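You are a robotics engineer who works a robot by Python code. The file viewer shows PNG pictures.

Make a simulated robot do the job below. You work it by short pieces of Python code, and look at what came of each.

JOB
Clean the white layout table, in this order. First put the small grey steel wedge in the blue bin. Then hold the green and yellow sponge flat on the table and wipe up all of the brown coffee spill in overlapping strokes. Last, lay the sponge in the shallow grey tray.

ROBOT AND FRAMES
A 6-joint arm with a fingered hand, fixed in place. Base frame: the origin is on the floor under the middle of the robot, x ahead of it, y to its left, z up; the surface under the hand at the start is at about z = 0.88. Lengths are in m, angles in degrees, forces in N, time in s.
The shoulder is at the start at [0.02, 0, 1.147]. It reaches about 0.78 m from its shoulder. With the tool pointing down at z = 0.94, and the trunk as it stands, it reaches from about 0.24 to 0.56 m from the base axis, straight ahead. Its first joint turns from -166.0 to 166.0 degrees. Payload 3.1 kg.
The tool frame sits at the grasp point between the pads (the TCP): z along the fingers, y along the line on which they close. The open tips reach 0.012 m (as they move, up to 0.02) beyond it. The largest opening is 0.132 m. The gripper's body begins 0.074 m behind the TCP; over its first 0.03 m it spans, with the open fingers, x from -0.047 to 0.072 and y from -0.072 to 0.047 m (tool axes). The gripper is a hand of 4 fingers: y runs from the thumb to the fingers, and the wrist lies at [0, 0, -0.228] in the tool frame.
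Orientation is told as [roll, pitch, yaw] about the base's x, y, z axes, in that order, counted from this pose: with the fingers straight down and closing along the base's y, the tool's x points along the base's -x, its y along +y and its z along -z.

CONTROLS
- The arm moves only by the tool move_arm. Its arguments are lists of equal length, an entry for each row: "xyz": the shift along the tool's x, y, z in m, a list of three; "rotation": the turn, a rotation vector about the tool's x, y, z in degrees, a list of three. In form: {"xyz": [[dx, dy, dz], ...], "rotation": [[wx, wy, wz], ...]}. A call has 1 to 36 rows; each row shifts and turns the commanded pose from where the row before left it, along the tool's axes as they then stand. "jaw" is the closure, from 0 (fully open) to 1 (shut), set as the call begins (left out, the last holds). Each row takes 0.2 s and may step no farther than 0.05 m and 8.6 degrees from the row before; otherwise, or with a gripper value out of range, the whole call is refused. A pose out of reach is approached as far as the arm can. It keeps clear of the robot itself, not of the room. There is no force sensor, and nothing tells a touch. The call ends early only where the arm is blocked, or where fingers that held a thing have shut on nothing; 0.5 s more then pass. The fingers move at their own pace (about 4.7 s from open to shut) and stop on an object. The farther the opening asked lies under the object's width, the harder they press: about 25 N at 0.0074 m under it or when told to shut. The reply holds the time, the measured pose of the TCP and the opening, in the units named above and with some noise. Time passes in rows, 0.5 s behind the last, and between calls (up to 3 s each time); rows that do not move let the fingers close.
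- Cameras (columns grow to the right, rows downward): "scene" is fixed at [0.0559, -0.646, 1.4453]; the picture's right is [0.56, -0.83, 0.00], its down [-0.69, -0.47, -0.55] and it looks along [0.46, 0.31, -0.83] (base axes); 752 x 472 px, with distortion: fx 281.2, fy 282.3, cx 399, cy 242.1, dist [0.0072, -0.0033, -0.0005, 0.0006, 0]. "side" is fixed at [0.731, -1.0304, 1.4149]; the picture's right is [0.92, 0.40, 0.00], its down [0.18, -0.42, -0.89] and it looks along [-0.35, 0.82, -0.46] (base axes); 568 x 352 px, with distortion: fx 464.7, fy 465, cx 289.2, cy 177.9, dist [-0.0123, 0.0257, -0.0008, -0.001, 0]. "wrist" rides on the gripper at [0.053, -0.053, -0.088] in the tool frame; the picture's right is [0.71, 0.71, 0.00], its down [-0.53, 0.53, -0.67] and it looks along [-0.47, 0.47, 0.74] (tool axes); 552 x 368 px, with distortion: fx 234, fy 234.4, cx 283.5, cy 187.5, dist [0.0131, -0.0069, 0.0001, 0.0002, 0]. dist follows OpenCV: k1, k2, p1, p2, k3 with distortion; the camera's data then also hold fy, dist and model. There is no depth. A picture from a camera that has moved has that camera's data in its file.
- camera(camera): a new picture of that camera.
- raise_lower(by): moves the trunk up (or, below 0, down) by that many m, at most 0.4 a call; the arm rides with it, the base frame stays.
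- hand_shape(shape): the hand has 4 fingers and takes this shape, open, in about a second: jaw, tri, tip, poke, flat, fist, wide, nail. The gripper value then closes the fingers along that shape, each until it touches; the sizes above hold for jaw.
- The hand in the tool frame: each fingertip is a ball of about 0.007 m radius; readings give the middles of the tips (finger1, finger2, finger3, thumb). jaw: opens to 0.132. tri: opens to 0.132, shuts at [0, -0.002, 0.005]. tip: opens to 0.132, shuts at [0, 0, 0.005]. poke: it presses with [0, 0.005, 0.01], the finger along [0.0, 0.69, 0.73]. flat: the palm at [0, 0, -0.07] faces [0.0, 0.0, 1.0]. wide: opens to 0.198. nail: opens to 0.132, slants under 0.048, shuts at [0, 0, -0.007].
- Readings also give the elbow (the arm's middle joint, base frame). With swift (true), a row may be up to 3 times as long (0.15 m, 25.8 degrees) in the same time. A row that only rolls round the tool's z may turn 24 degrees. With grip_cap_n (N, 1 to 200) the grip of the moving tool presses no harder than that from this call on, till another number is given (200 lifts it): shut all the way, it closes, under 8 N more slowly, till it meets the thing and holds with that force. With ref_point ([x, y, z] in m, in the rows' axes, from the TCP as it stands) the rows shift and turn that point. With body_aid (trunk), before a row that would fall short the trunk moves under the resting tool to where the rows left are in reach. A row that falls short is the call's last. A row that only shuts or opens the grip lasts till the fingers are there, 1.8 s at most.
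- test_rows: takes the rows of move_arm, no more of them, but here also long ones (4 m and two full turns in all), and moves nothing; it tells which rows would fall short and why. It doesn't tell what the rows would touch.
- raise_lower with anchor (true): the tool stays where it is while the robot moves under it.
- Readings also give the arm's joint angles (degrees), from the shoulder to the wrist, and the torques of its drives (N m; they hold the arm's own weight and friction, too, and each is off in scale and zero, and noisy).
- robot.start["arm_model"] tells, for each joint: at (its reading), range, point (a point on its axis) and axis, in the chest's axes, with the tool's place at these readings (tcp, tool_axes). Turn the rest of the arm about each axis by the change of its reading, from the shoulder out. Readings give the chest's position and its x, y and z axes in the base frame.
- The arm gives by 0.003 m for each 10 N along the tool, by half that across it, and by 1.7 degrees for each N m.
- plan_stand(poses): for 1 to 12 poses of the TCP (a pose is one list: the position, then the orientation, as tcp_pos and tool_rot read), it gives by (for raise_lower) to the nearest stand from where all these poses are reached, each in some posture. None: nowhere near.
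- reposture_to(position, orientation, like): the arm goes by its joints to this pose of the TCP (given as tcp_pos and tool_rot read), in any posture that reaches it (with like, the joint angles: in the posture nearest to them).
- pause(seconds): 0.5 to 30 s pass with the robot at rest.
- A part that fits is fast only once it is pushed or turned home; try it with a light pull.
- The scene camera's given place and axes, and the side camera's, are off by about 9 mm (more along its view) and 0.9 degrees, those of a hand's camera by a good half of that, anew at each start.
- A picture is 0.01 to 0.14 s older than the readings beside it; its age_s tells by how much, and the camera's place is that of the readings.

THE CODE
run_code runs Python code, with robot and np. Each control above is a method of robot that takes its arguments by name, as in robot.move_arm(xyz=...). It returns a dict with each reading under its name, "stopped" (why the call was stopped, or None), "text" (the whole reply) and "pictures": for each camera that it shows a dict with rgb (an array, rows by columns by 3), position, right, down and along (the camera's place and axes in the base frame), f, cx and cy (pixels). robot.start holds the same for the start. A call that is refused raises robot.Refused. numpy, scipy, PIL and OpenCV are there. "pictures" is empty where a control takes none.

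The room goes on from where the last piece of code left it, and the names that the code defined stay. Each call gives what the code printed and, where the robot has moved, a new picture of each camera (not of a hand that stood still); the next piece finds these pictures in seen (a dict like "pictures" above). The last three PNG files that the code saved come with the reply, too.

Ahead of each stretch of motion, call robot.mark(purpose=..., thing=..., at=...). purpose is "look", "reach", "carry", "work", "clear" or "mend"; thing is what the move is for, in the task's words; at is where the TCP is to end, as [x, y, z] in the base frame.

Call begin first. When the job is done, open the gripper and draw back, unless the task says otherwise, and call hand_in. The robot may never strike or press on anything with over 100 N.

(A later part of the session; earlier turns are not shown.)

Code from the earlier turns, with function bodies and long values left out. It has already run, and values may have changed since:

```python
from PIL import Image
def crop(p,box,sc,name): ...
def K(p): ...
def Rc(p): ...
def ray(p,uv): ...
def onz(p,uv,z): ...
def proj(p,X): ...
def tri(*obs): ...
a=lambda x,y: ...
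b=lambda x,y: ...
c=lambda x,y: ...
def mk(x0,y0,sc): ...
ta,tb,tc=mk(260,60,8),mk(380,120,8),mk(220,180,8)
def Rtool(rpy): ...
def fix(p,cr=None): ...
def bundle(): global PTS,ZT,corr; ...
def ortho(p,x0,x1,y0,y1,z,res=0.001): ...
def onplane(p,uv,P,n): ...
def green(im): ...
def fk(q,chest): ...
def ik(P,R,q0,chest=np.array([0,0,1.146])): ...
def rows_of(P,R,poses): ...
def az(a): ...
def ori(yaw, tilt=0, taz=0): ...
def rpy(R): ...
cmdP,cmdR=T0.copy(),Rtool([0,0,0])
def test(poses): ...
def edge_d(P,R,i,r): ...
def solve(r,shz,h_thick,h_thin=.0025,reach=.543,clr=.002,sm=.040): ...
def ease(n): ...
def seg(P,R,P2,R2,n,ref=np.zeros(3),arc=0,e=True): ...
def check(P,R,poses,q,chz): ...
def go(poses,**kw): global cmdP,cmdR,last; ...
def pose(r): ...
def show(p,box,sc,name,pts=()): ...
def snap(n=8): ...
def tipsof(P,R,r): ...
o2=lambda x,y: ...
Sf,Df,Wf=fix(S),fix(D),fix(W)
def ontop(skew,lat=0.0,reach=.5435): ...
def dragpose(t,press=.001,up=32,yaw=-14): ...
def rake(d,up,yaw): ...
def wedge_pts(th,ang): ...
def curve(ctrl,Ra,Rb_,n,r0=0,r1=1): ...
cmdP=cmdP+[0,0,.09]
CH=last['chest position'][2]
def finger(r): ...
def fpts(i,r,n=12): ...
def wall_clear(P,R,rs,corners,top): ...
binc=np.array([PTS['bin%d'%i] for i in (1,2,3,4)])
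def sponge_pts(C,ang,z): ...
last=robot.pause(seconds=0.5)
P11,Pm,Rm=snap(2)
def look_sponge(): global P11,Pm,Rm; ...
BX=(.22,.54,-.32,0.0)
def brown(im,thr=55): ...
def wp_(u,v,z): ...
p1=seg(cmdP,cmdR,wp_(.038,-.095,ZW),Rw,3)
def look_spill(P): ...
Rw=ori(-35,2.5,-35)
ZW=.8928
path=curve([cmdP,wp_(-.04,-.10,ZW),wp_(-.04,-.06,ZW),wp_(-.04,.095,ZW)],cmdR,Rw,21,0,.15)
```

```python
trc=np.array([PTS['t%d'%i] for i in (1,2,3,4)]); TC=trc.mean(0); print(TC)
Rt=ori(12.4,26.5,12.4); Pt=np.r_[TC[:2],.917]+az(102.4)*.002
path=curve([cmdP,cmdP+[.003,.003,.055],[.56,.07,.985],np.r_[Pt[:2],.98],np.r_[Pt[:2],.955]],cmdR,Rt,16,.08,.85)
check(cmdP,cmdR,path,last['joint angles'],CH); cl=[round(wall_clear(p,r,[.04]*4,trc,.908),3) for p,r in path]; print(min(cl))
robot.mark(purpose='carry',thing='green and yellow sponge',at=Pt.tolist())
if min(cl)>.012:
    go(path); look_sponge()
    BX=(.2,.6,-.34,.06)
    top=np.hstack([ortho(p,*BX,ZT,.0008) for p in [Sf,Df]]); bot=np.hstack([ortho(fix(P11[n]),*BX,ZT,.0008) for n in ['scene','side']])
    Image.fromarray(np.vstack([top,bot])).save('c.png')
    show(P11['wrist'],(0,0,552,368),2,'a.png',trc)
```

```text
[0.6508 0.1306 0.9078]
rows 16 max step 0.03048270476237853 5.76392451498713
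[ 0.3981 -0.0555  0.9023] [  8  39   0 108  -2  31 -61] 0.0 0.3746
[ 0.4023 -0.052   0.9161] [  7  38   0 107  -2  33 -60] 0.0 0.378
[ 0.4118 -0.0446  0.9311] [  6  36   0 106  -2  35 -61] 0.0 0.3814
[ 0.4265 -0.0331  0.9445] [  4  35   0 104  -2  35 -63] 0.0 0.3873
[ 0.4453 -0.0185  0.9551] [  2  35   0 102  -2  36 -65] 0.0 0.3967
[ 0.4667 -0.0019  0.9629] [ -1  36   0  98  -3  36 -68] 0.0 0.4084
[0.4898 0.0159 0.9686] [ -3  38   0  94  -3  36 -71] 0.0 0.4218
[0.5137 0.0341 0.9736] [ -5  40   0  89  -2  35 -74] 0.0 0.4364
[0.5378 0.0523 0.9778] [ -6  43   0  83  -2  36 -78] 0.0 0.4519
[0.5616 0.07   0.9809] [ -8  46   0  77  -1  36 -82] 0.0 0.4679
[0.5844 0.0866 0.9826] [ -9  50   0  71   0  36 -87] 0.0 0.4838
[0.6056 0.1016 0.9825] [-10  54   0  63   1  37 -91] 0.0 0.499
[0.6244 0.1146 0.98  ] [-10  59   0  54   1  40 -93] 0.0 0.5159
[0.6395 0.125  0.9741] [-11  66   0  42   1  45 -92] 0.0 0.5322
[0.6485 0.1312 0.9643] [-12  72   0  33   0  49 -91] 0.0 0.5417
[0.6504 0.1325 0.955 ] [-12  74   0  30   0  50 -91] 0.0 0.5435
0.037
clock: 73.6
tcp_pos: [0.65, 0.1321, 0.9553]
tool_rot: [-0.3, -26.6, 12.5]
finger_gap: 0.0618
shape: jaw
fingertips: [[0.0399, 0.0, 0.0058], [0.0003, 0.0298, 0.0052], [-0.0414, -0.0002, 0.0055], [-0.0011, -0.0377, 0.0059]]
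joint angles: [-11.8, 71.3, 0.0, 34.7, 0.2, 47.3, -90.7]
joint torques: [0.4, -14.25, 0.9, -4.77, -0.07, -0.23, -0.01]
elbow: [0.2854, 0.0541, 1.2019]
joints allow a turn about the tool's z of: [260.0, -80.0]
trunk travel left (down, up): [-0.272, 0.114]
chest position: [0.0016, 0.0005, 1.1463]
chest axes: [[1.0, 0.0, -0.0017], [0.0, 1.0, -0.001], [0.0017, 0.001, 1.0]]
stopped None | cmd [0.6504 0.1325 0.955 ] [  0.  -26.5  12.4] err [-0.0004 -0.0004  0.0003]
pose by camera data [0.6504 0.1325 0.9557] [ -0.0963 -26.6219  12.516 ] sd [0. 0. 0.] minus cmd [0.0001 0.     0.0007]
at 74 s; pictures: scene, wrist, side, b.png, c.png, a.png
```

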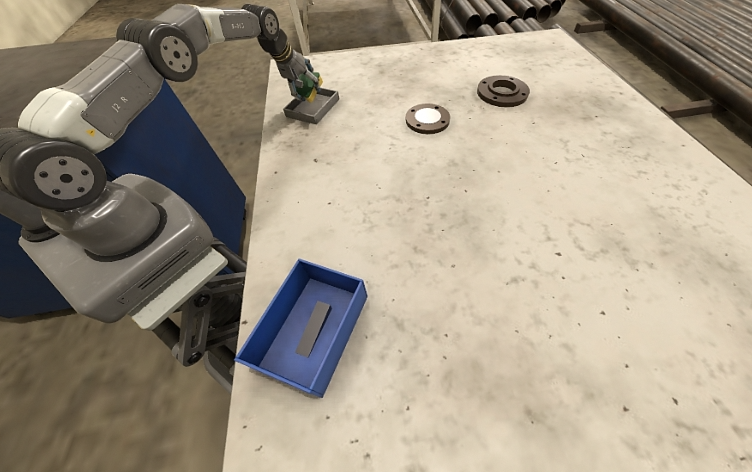

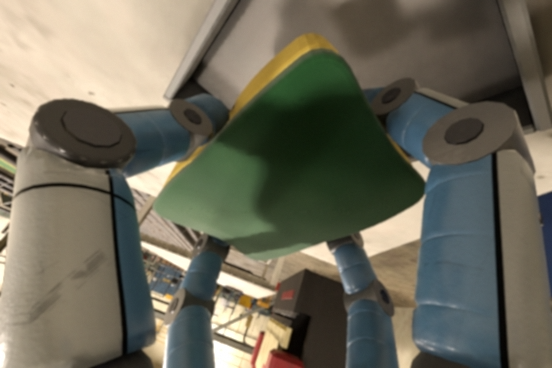

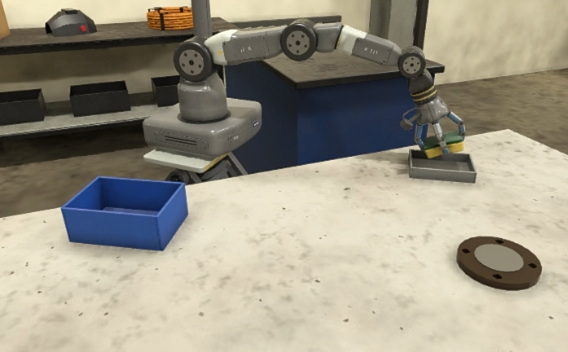

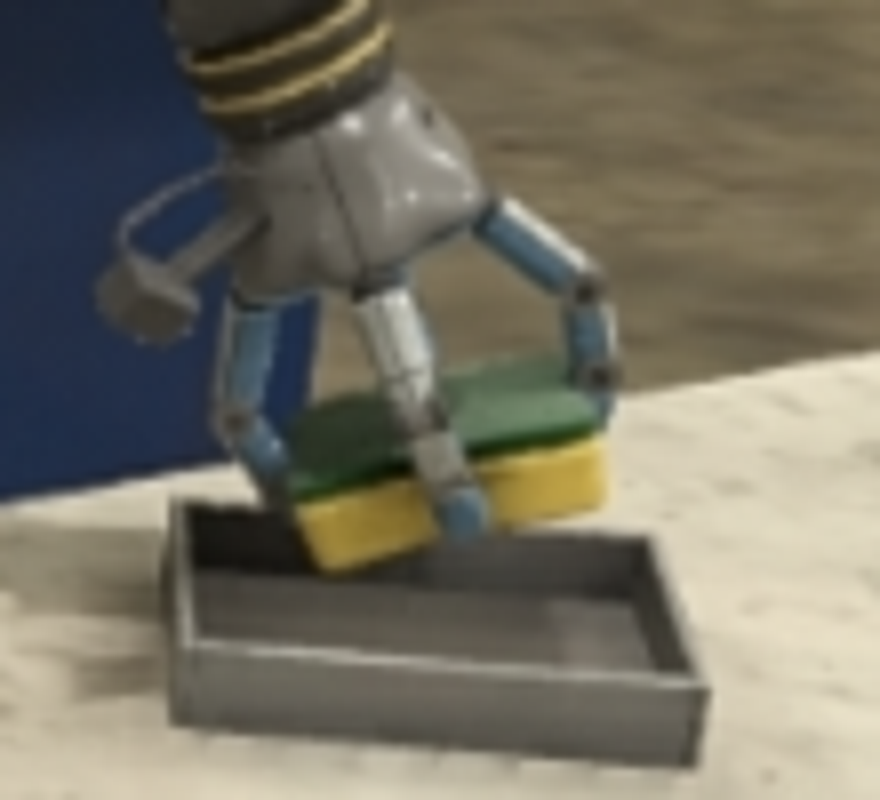

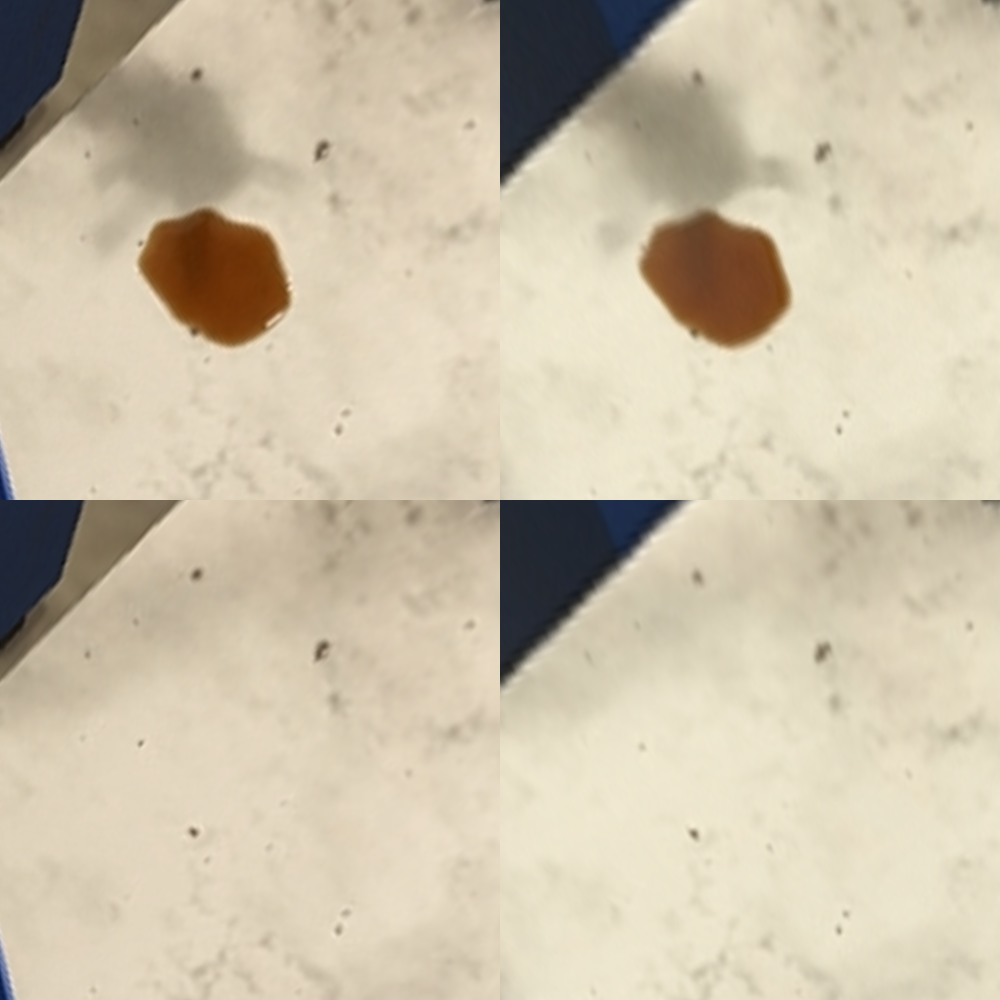

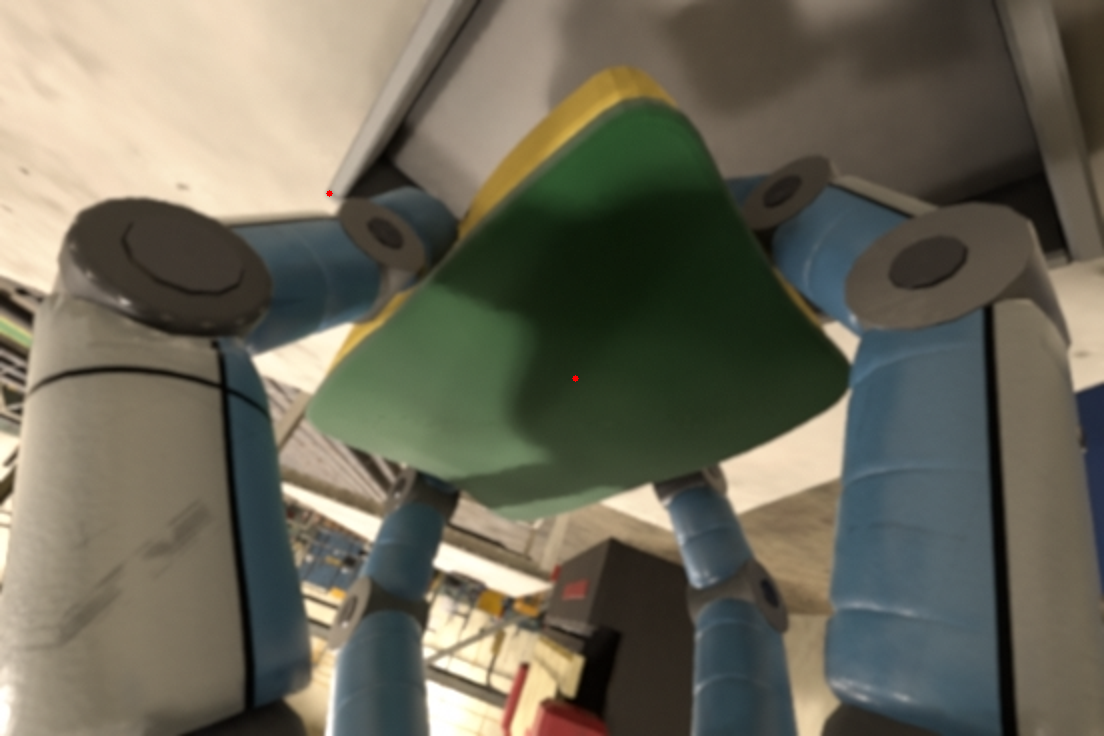

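```python
Wn,Dn,Sn=[fix(P11[n]) for n in ['wrist','side','scene']]
u=proj(Dn,Pm)[0].astype(int); kb=mk(u[0]-55,u[1]-55,8)
X,e=tri((Dn,kb(330,573)),(Wn,c(625,66))); print('low corner',X,e,X-Pm)
print('far bottom corner',onplane(Dn,kb(600,510),Pm+Rm@[0,-.036,0],Rm[:,1])-Pm)
A,B=az(12.4),az(102.4)
for nm,uv in [('left outer',(1100,258)),('left inner',(1068,258)),('left outer2',(1050,5)),('left inner2',(997,5)),('right outer',(430,2)),('right inner',(477,2)),('right outer2',(331,193))]:
    X=onz(Wn,c(*uv),.908)-TC; print(nm,round(X@A,4),round(X@B,4))
ic_=PTS['t4']-A*.004-B*.004
for p,uv in [(Sf,ta(408,260)),(Df,tb(697,338))]:
    o,d=ray(p,uv); t=((ic_-o)[:2]@d[:2])/(d[:2]@d[:2]); print('floor',o+d*t)
```

```text
low corner [0.6244 0.0963 0.9238] [0.0004, 0.0004] [-0.026  -0.0362 -0.0319]
far bottom corner [ 0.0496 -0.0259 -0.0014]
left outer -0.0766 0.0625
left inner -0.0725 0.0602
left outer2 -0.0782 0.008
left inner2 -0.0733 0.0039
right outer -0.0007 -0.0582
right inner -0.0087 -0.0514
right outer2 0.0793 -0.0573
floor [0.7116 0.1996 0.8853]
floor [0.7135 0.1989 0.8855]
at 74 s; pictures: none, as the robot has not moved
```

```python
Pd=np.r_[TC[:2],.917]+A*.003+B*.003; Rd=ori(12.4,27,12.4)
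path=seg(cmdP,cmdR,Pd,Rd,6); check(cmdP,cmdR,path,last['joint angles'],CH)
robot.mark(purpose='carry',thing='green and yellow sponge',at=Pd.tolist())
go(path)
robot.mark(purpose='clear',thing='green and yellow sponge',at=(Pd+[0,0,.006]).tolist())
go([(Pd+[0,0,z],Rd) for z in [.003,.005,.006,.006]],jaw=0.21)
look_sponge()
```

```text
rows 6 max step 0.008332406532824584 0.10925925925926216
[0.6506 0.1327 0.9511] [-12  74   0  30   0  49 -91] 0.0 0.5436
[0.6511 0.133  0.9443] [-12  75   0  30   0  48 -91] 0.0 0.5437
[0.6517 0.1333 0.936 ] [-12  76   0  29   0  48 -91] 0.0 0.544
[0.6523 0.1337 0.9277] [-12  78   0  29   0  47 -91] 0.0 0.5445
[0.6528 0.134  0.9209] [-12  79   0  28   0  47 -91] 0.0 0.5449
[0.6531 0.1341 0.917 ] [-12  79   0  27   0  46 -91] 0.0 0.5452
clock: 75.3
tcp_pos: [0.6532, 0.1346, 0.9178]
tool_rot: [0.0, -27.0, 12.3]
finger_gap: 0.0589
shape: jaw
fingertips: [[0.0376, 0.0004, 0.0065], [0.0005, 0.028, 0.0044], [-0.0392, 0.0004, 0.0048], [-0.0001, -0.0372, 0.0045]]
joint angles: [-11.8, 76.4, 0.0, 32.6, 0.4, 44.0, -90.8]
joint torques: [0.3, -13.89, 0.85, -4.69, -0.08, -0.24, 0.02]
elbow: [0.2913, 0.053, 1.1774]
joints allow a turn about the tool's z of: [260.0, -80.0]
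trunk travel left (down, up): [-0.272, 0.114]
chest position: [0.0016, 0.0005, 1.1463]
chest axes: [[1.0, 0.0, -0.0017], [0.0, 1.0, -0.001], [0.0017, 0.001, 1.0]]
stopped None | cmd [0.6531 0.1341 0.917 ] [  0.  -27.   12.4] err [0.0001 0.0005 0.0008]
clock: 76.4
tcp_pos: [0.6528, 0.134, 0.9247]
tool_rot: [-0.1, -26.9, 12.4]
finger_gap: 0.1025
shape: jaw
fingertips: [[0.0591, -0.0003, 0.0053], [-0.0001, 0.0589, 0.0051], [-0.0604, -0.0007, 0.0051], [-0.0003, -0.0599, 0.0057]]
joint angles: [-11.8, 75.6, 0.0, 32.9, 0.4, 44.5, -90.8]
joint torques: [0.47, -13.32, 0.77, -4.41, -0.09, -0.13, 0.01]
elbow: [0.2892, 0.0557, 1.1851]
joints allow a turn about the tool's z of: [260.0, -80.0]
trunk travel left (down, up): [-0.272, 0.114]
chest position: [0.0015, 0.0005, 1.1463]
chest axes: [[1.0, 0.0, -0.0016], [0.0, 1.0, -0.001], [0.0016, 0.001, 1.0]]
stopped None | cmd [0.6531 0.1341 0.923 ] [  0.  -27.   12.4] err [-0.0003 -0.0001  0.0017]
pose by camera data [0.6524 0.1343 0.9242] [ -0.0385 -27.0393  12.4763] sd [0. 0. 0.] minus cmd [-0.0006  0.0002  0.0012]
at 76 s; pictures: scene, wrist, side, b.png, a.png
```

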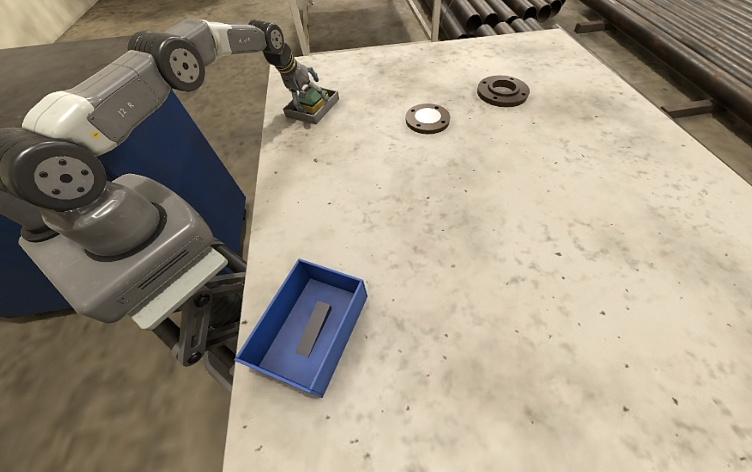

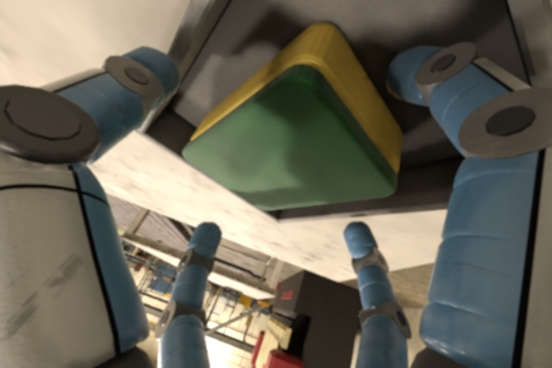

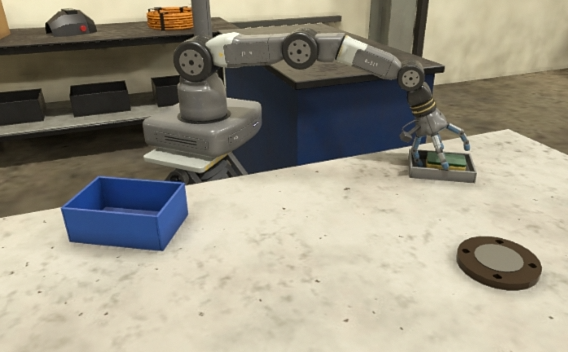

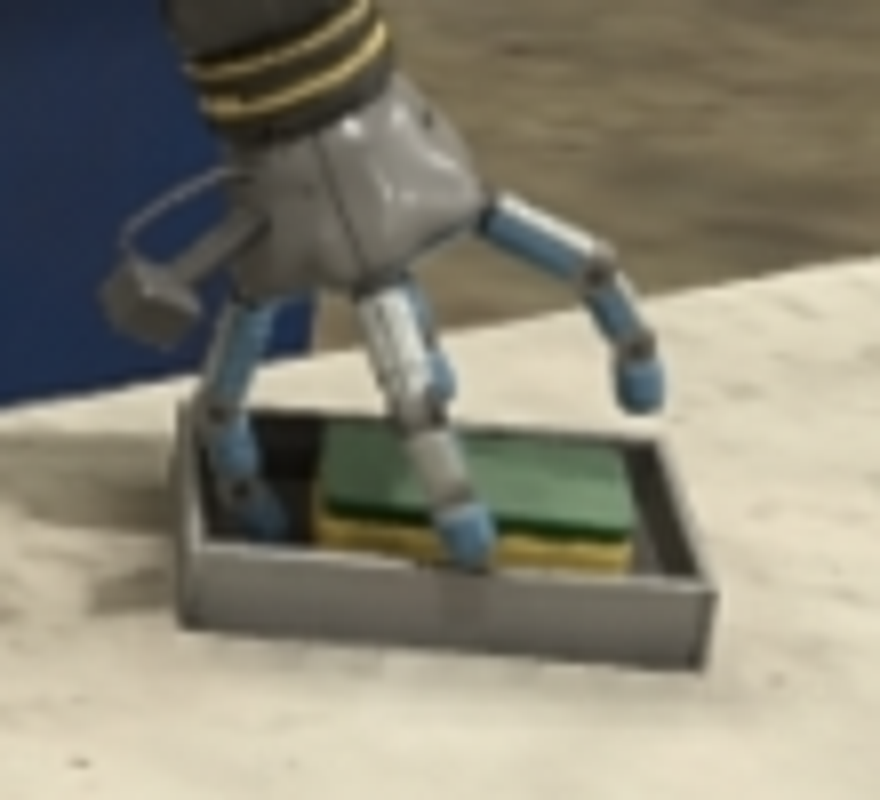

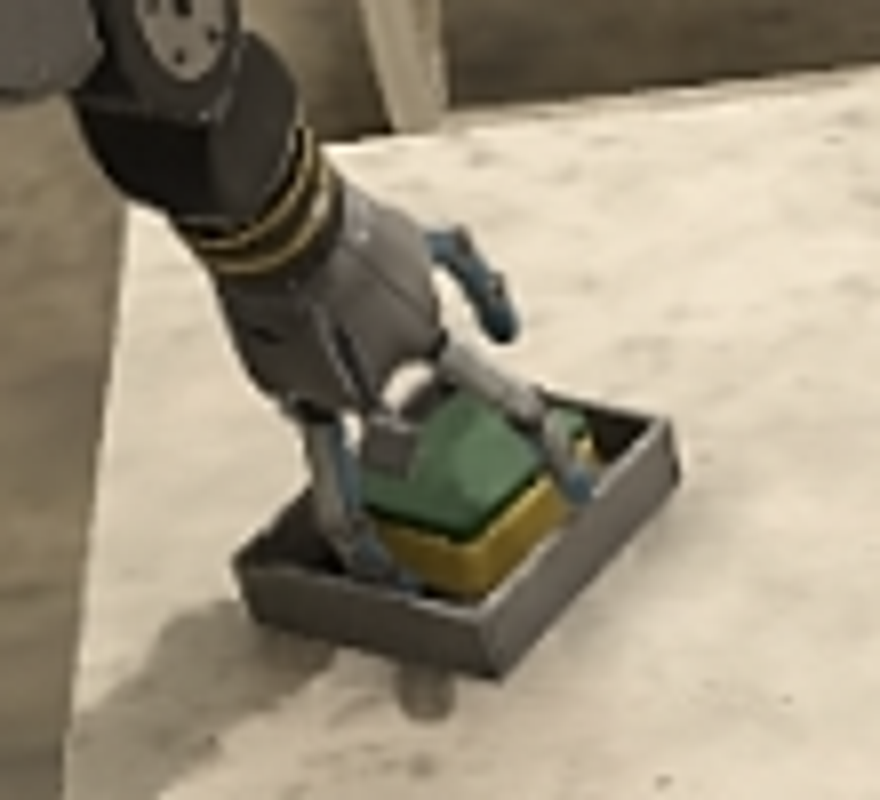

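```python
Pe=cmdP-A*.14+[0,0,.17]
robot.mark(purpose='clear',thing='green and yellow sponge',at=Pe.tolist())
go([(cmdP+[0,0,z]-A*z*.05,cmdR) for z in [.008,.022,.042]])
go(curve([cmdP,cmdP-A*.025+[0,0,.06],Pe],cmdR,ori(12.4,15,12.4),7),jaw=0.0,grip_cap_n=200)
PF,Pm,Rm=snap(2)
show(PF['side'],(380,120,520,210),7,'a.png',trc); show(PF['scene'],(220,60,540,410),3,'b.png',list(trc)+list(binc))
print('brown pixels',[int(brown(ortho(fix(PF[n]),.26,.56,-.32,-.04,ZT,.001)).sum()) for n in ['scene','side']],'at start',int(brown(ortho(Sf,.26,.56,-.32,-.04,ZT,.001)).sum()))
```

```text
clock: 77.5
tcp_pos: [0.6501, 0.1329, 0.9658]
tool_rot: [-0.1, -26.9, 12.4]
finger_gap: 0.1032
shape: jaw
fingertips: [[0.0591, -0.0003, 0.0053], [-0.0001, 0.0589, 0.0051], [-0.059, -0.0004, 0.0051], [-0.0003, -0.0599, 0.0057]]
joint angles: [-11.8, 69.8, 0.0, 35.6, 0.3, 47.5, -90.7]
joint torques: [0.39, -13.51, 0.81, -4.74, -0.03, -0.15, 0.0]
elbow: [0.2829, 0.0571, 1.2116]
joints allow a turn about the tool's z of: [260.0, -80.0]
trunk travel left (down, up): [-0.272, 0.114]
chest position: [0.0014, 0.0005, 1.1463]
chest axes: [[1.0, 0.0, -0.0015], [0.0, 1.0, -0.001], [0.0015, 0.001, 1.0]]
stopped None | cmd [0.651  0.1337 0.965 ] [  0.  -27.   12.4] err [-0.0009 -0.0008  0.0008]
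clock: 79.3
tcp_pos: [0.516, 0.1047, 1.0931]
tool_rot: [-0.2, -15.4, 12.4]
finger_gap: 0.1318
shape: jaw
fingertips: [[0.073, 0.0002, 0.005], [-0.0004, 0.0725, 0.005], [-0.0728, 0.0002, 0.0049], [0.0003, -0.0723, 0.0043]]
joint angles: [-11.8, 32.4, 0.0, 74.6, 0.1, 57.5, -90.6]
joint torques: [0.2, -9.84, 0.91, -4.51, -0.06, -0.02, 0.02]
elbow: [0.1923, 0.0394, 1.363]
joints allow a turn about the tool's z of: [260.0, -80.0]
trunk travel left (down, up): [-0.272, 0.114]
chest position: [0.0005, 0.0009, 1.1462]
chest axes: [[1.0, 0.0, -0.0011], [0.0, 1.0, -0.0009], [0.0011, 0.0009, 1.0]]
stopped None | cmd [0.5163 0.1041 1.093 ] [  0.  -15.   12.4] err [-0.0003  0.0006  0.0001]
pose by camera data [0.515  0.1052 1.0918] [ -0.1256 -15.3971  12.3992] sd [0. 0. 0.] minus cmd [-0.0013  0.0011 -0.0012]
brown pixels [0, 0] at start 9094
at 79 s; pictures: scene, wrist, side, a.png, b.png
```

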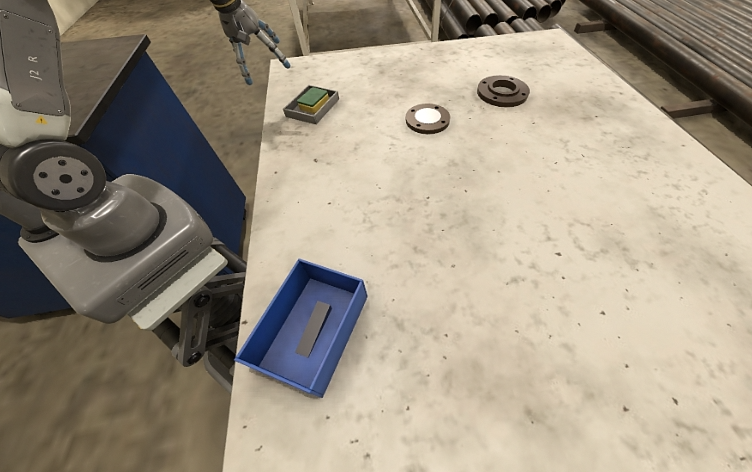

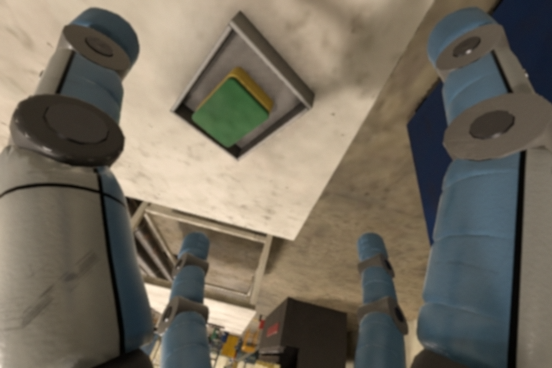

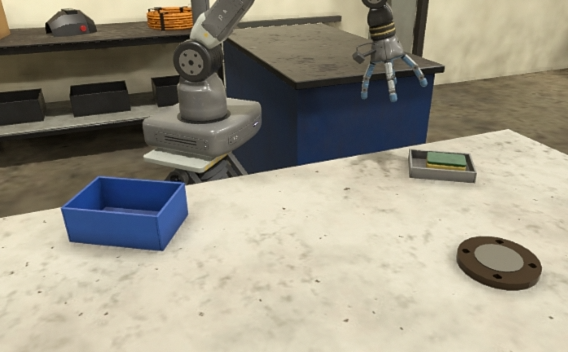

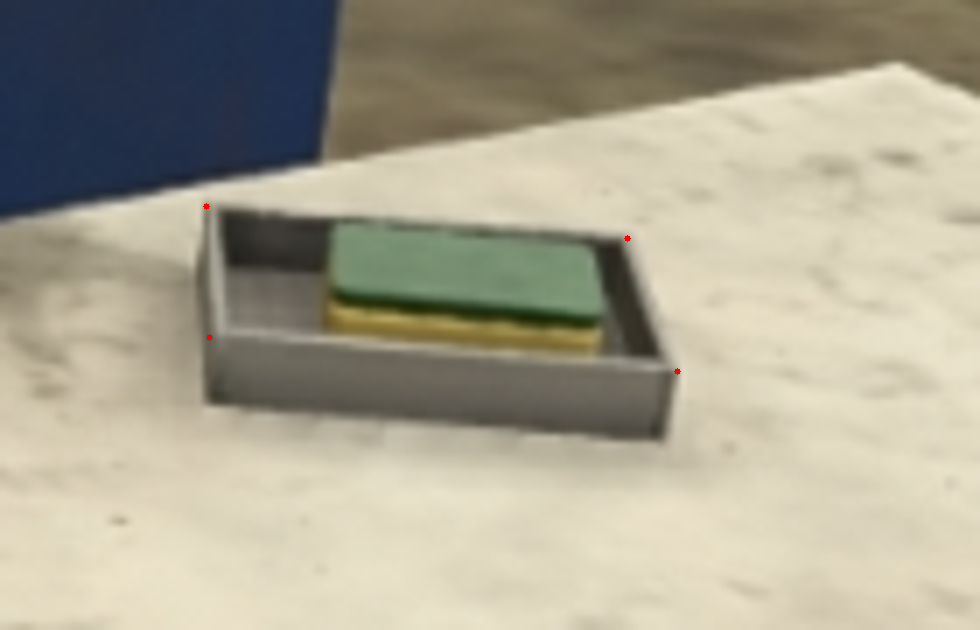

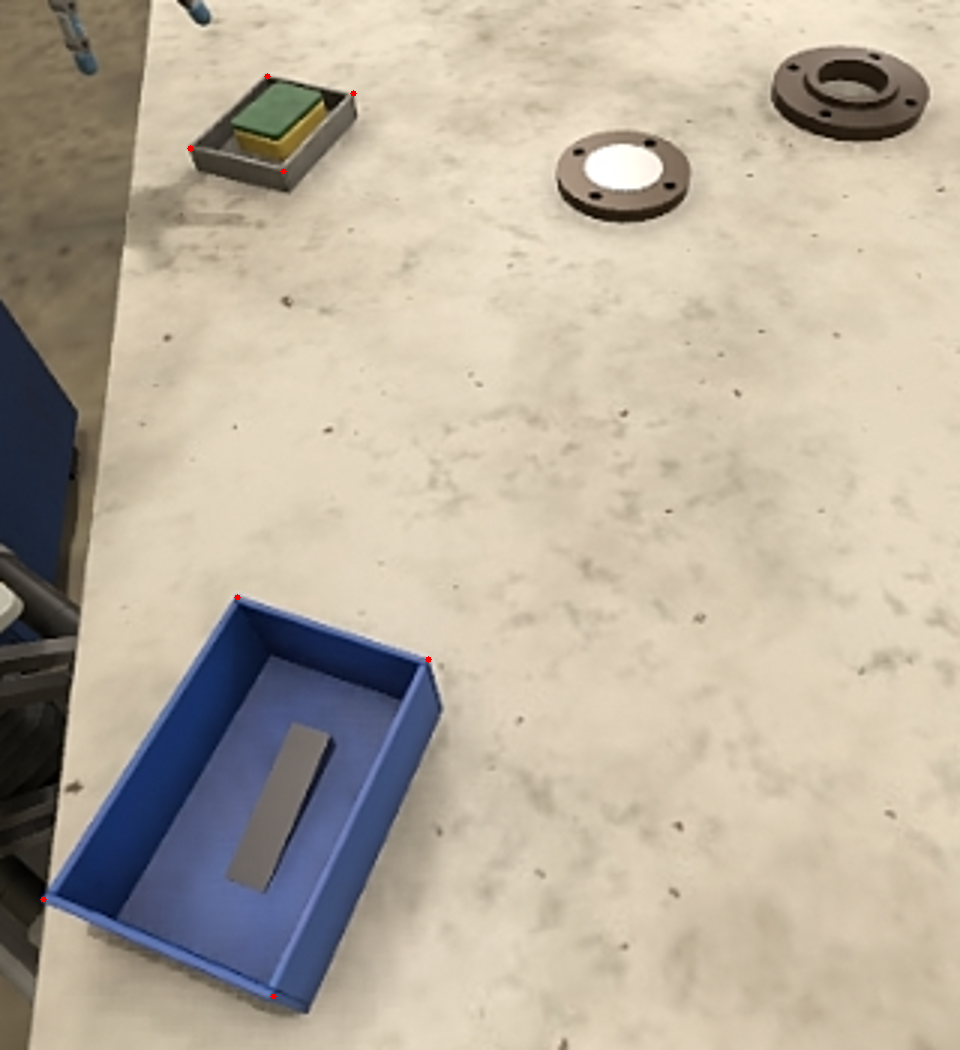

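Request:
hand_in()

```text
Handed in.
```

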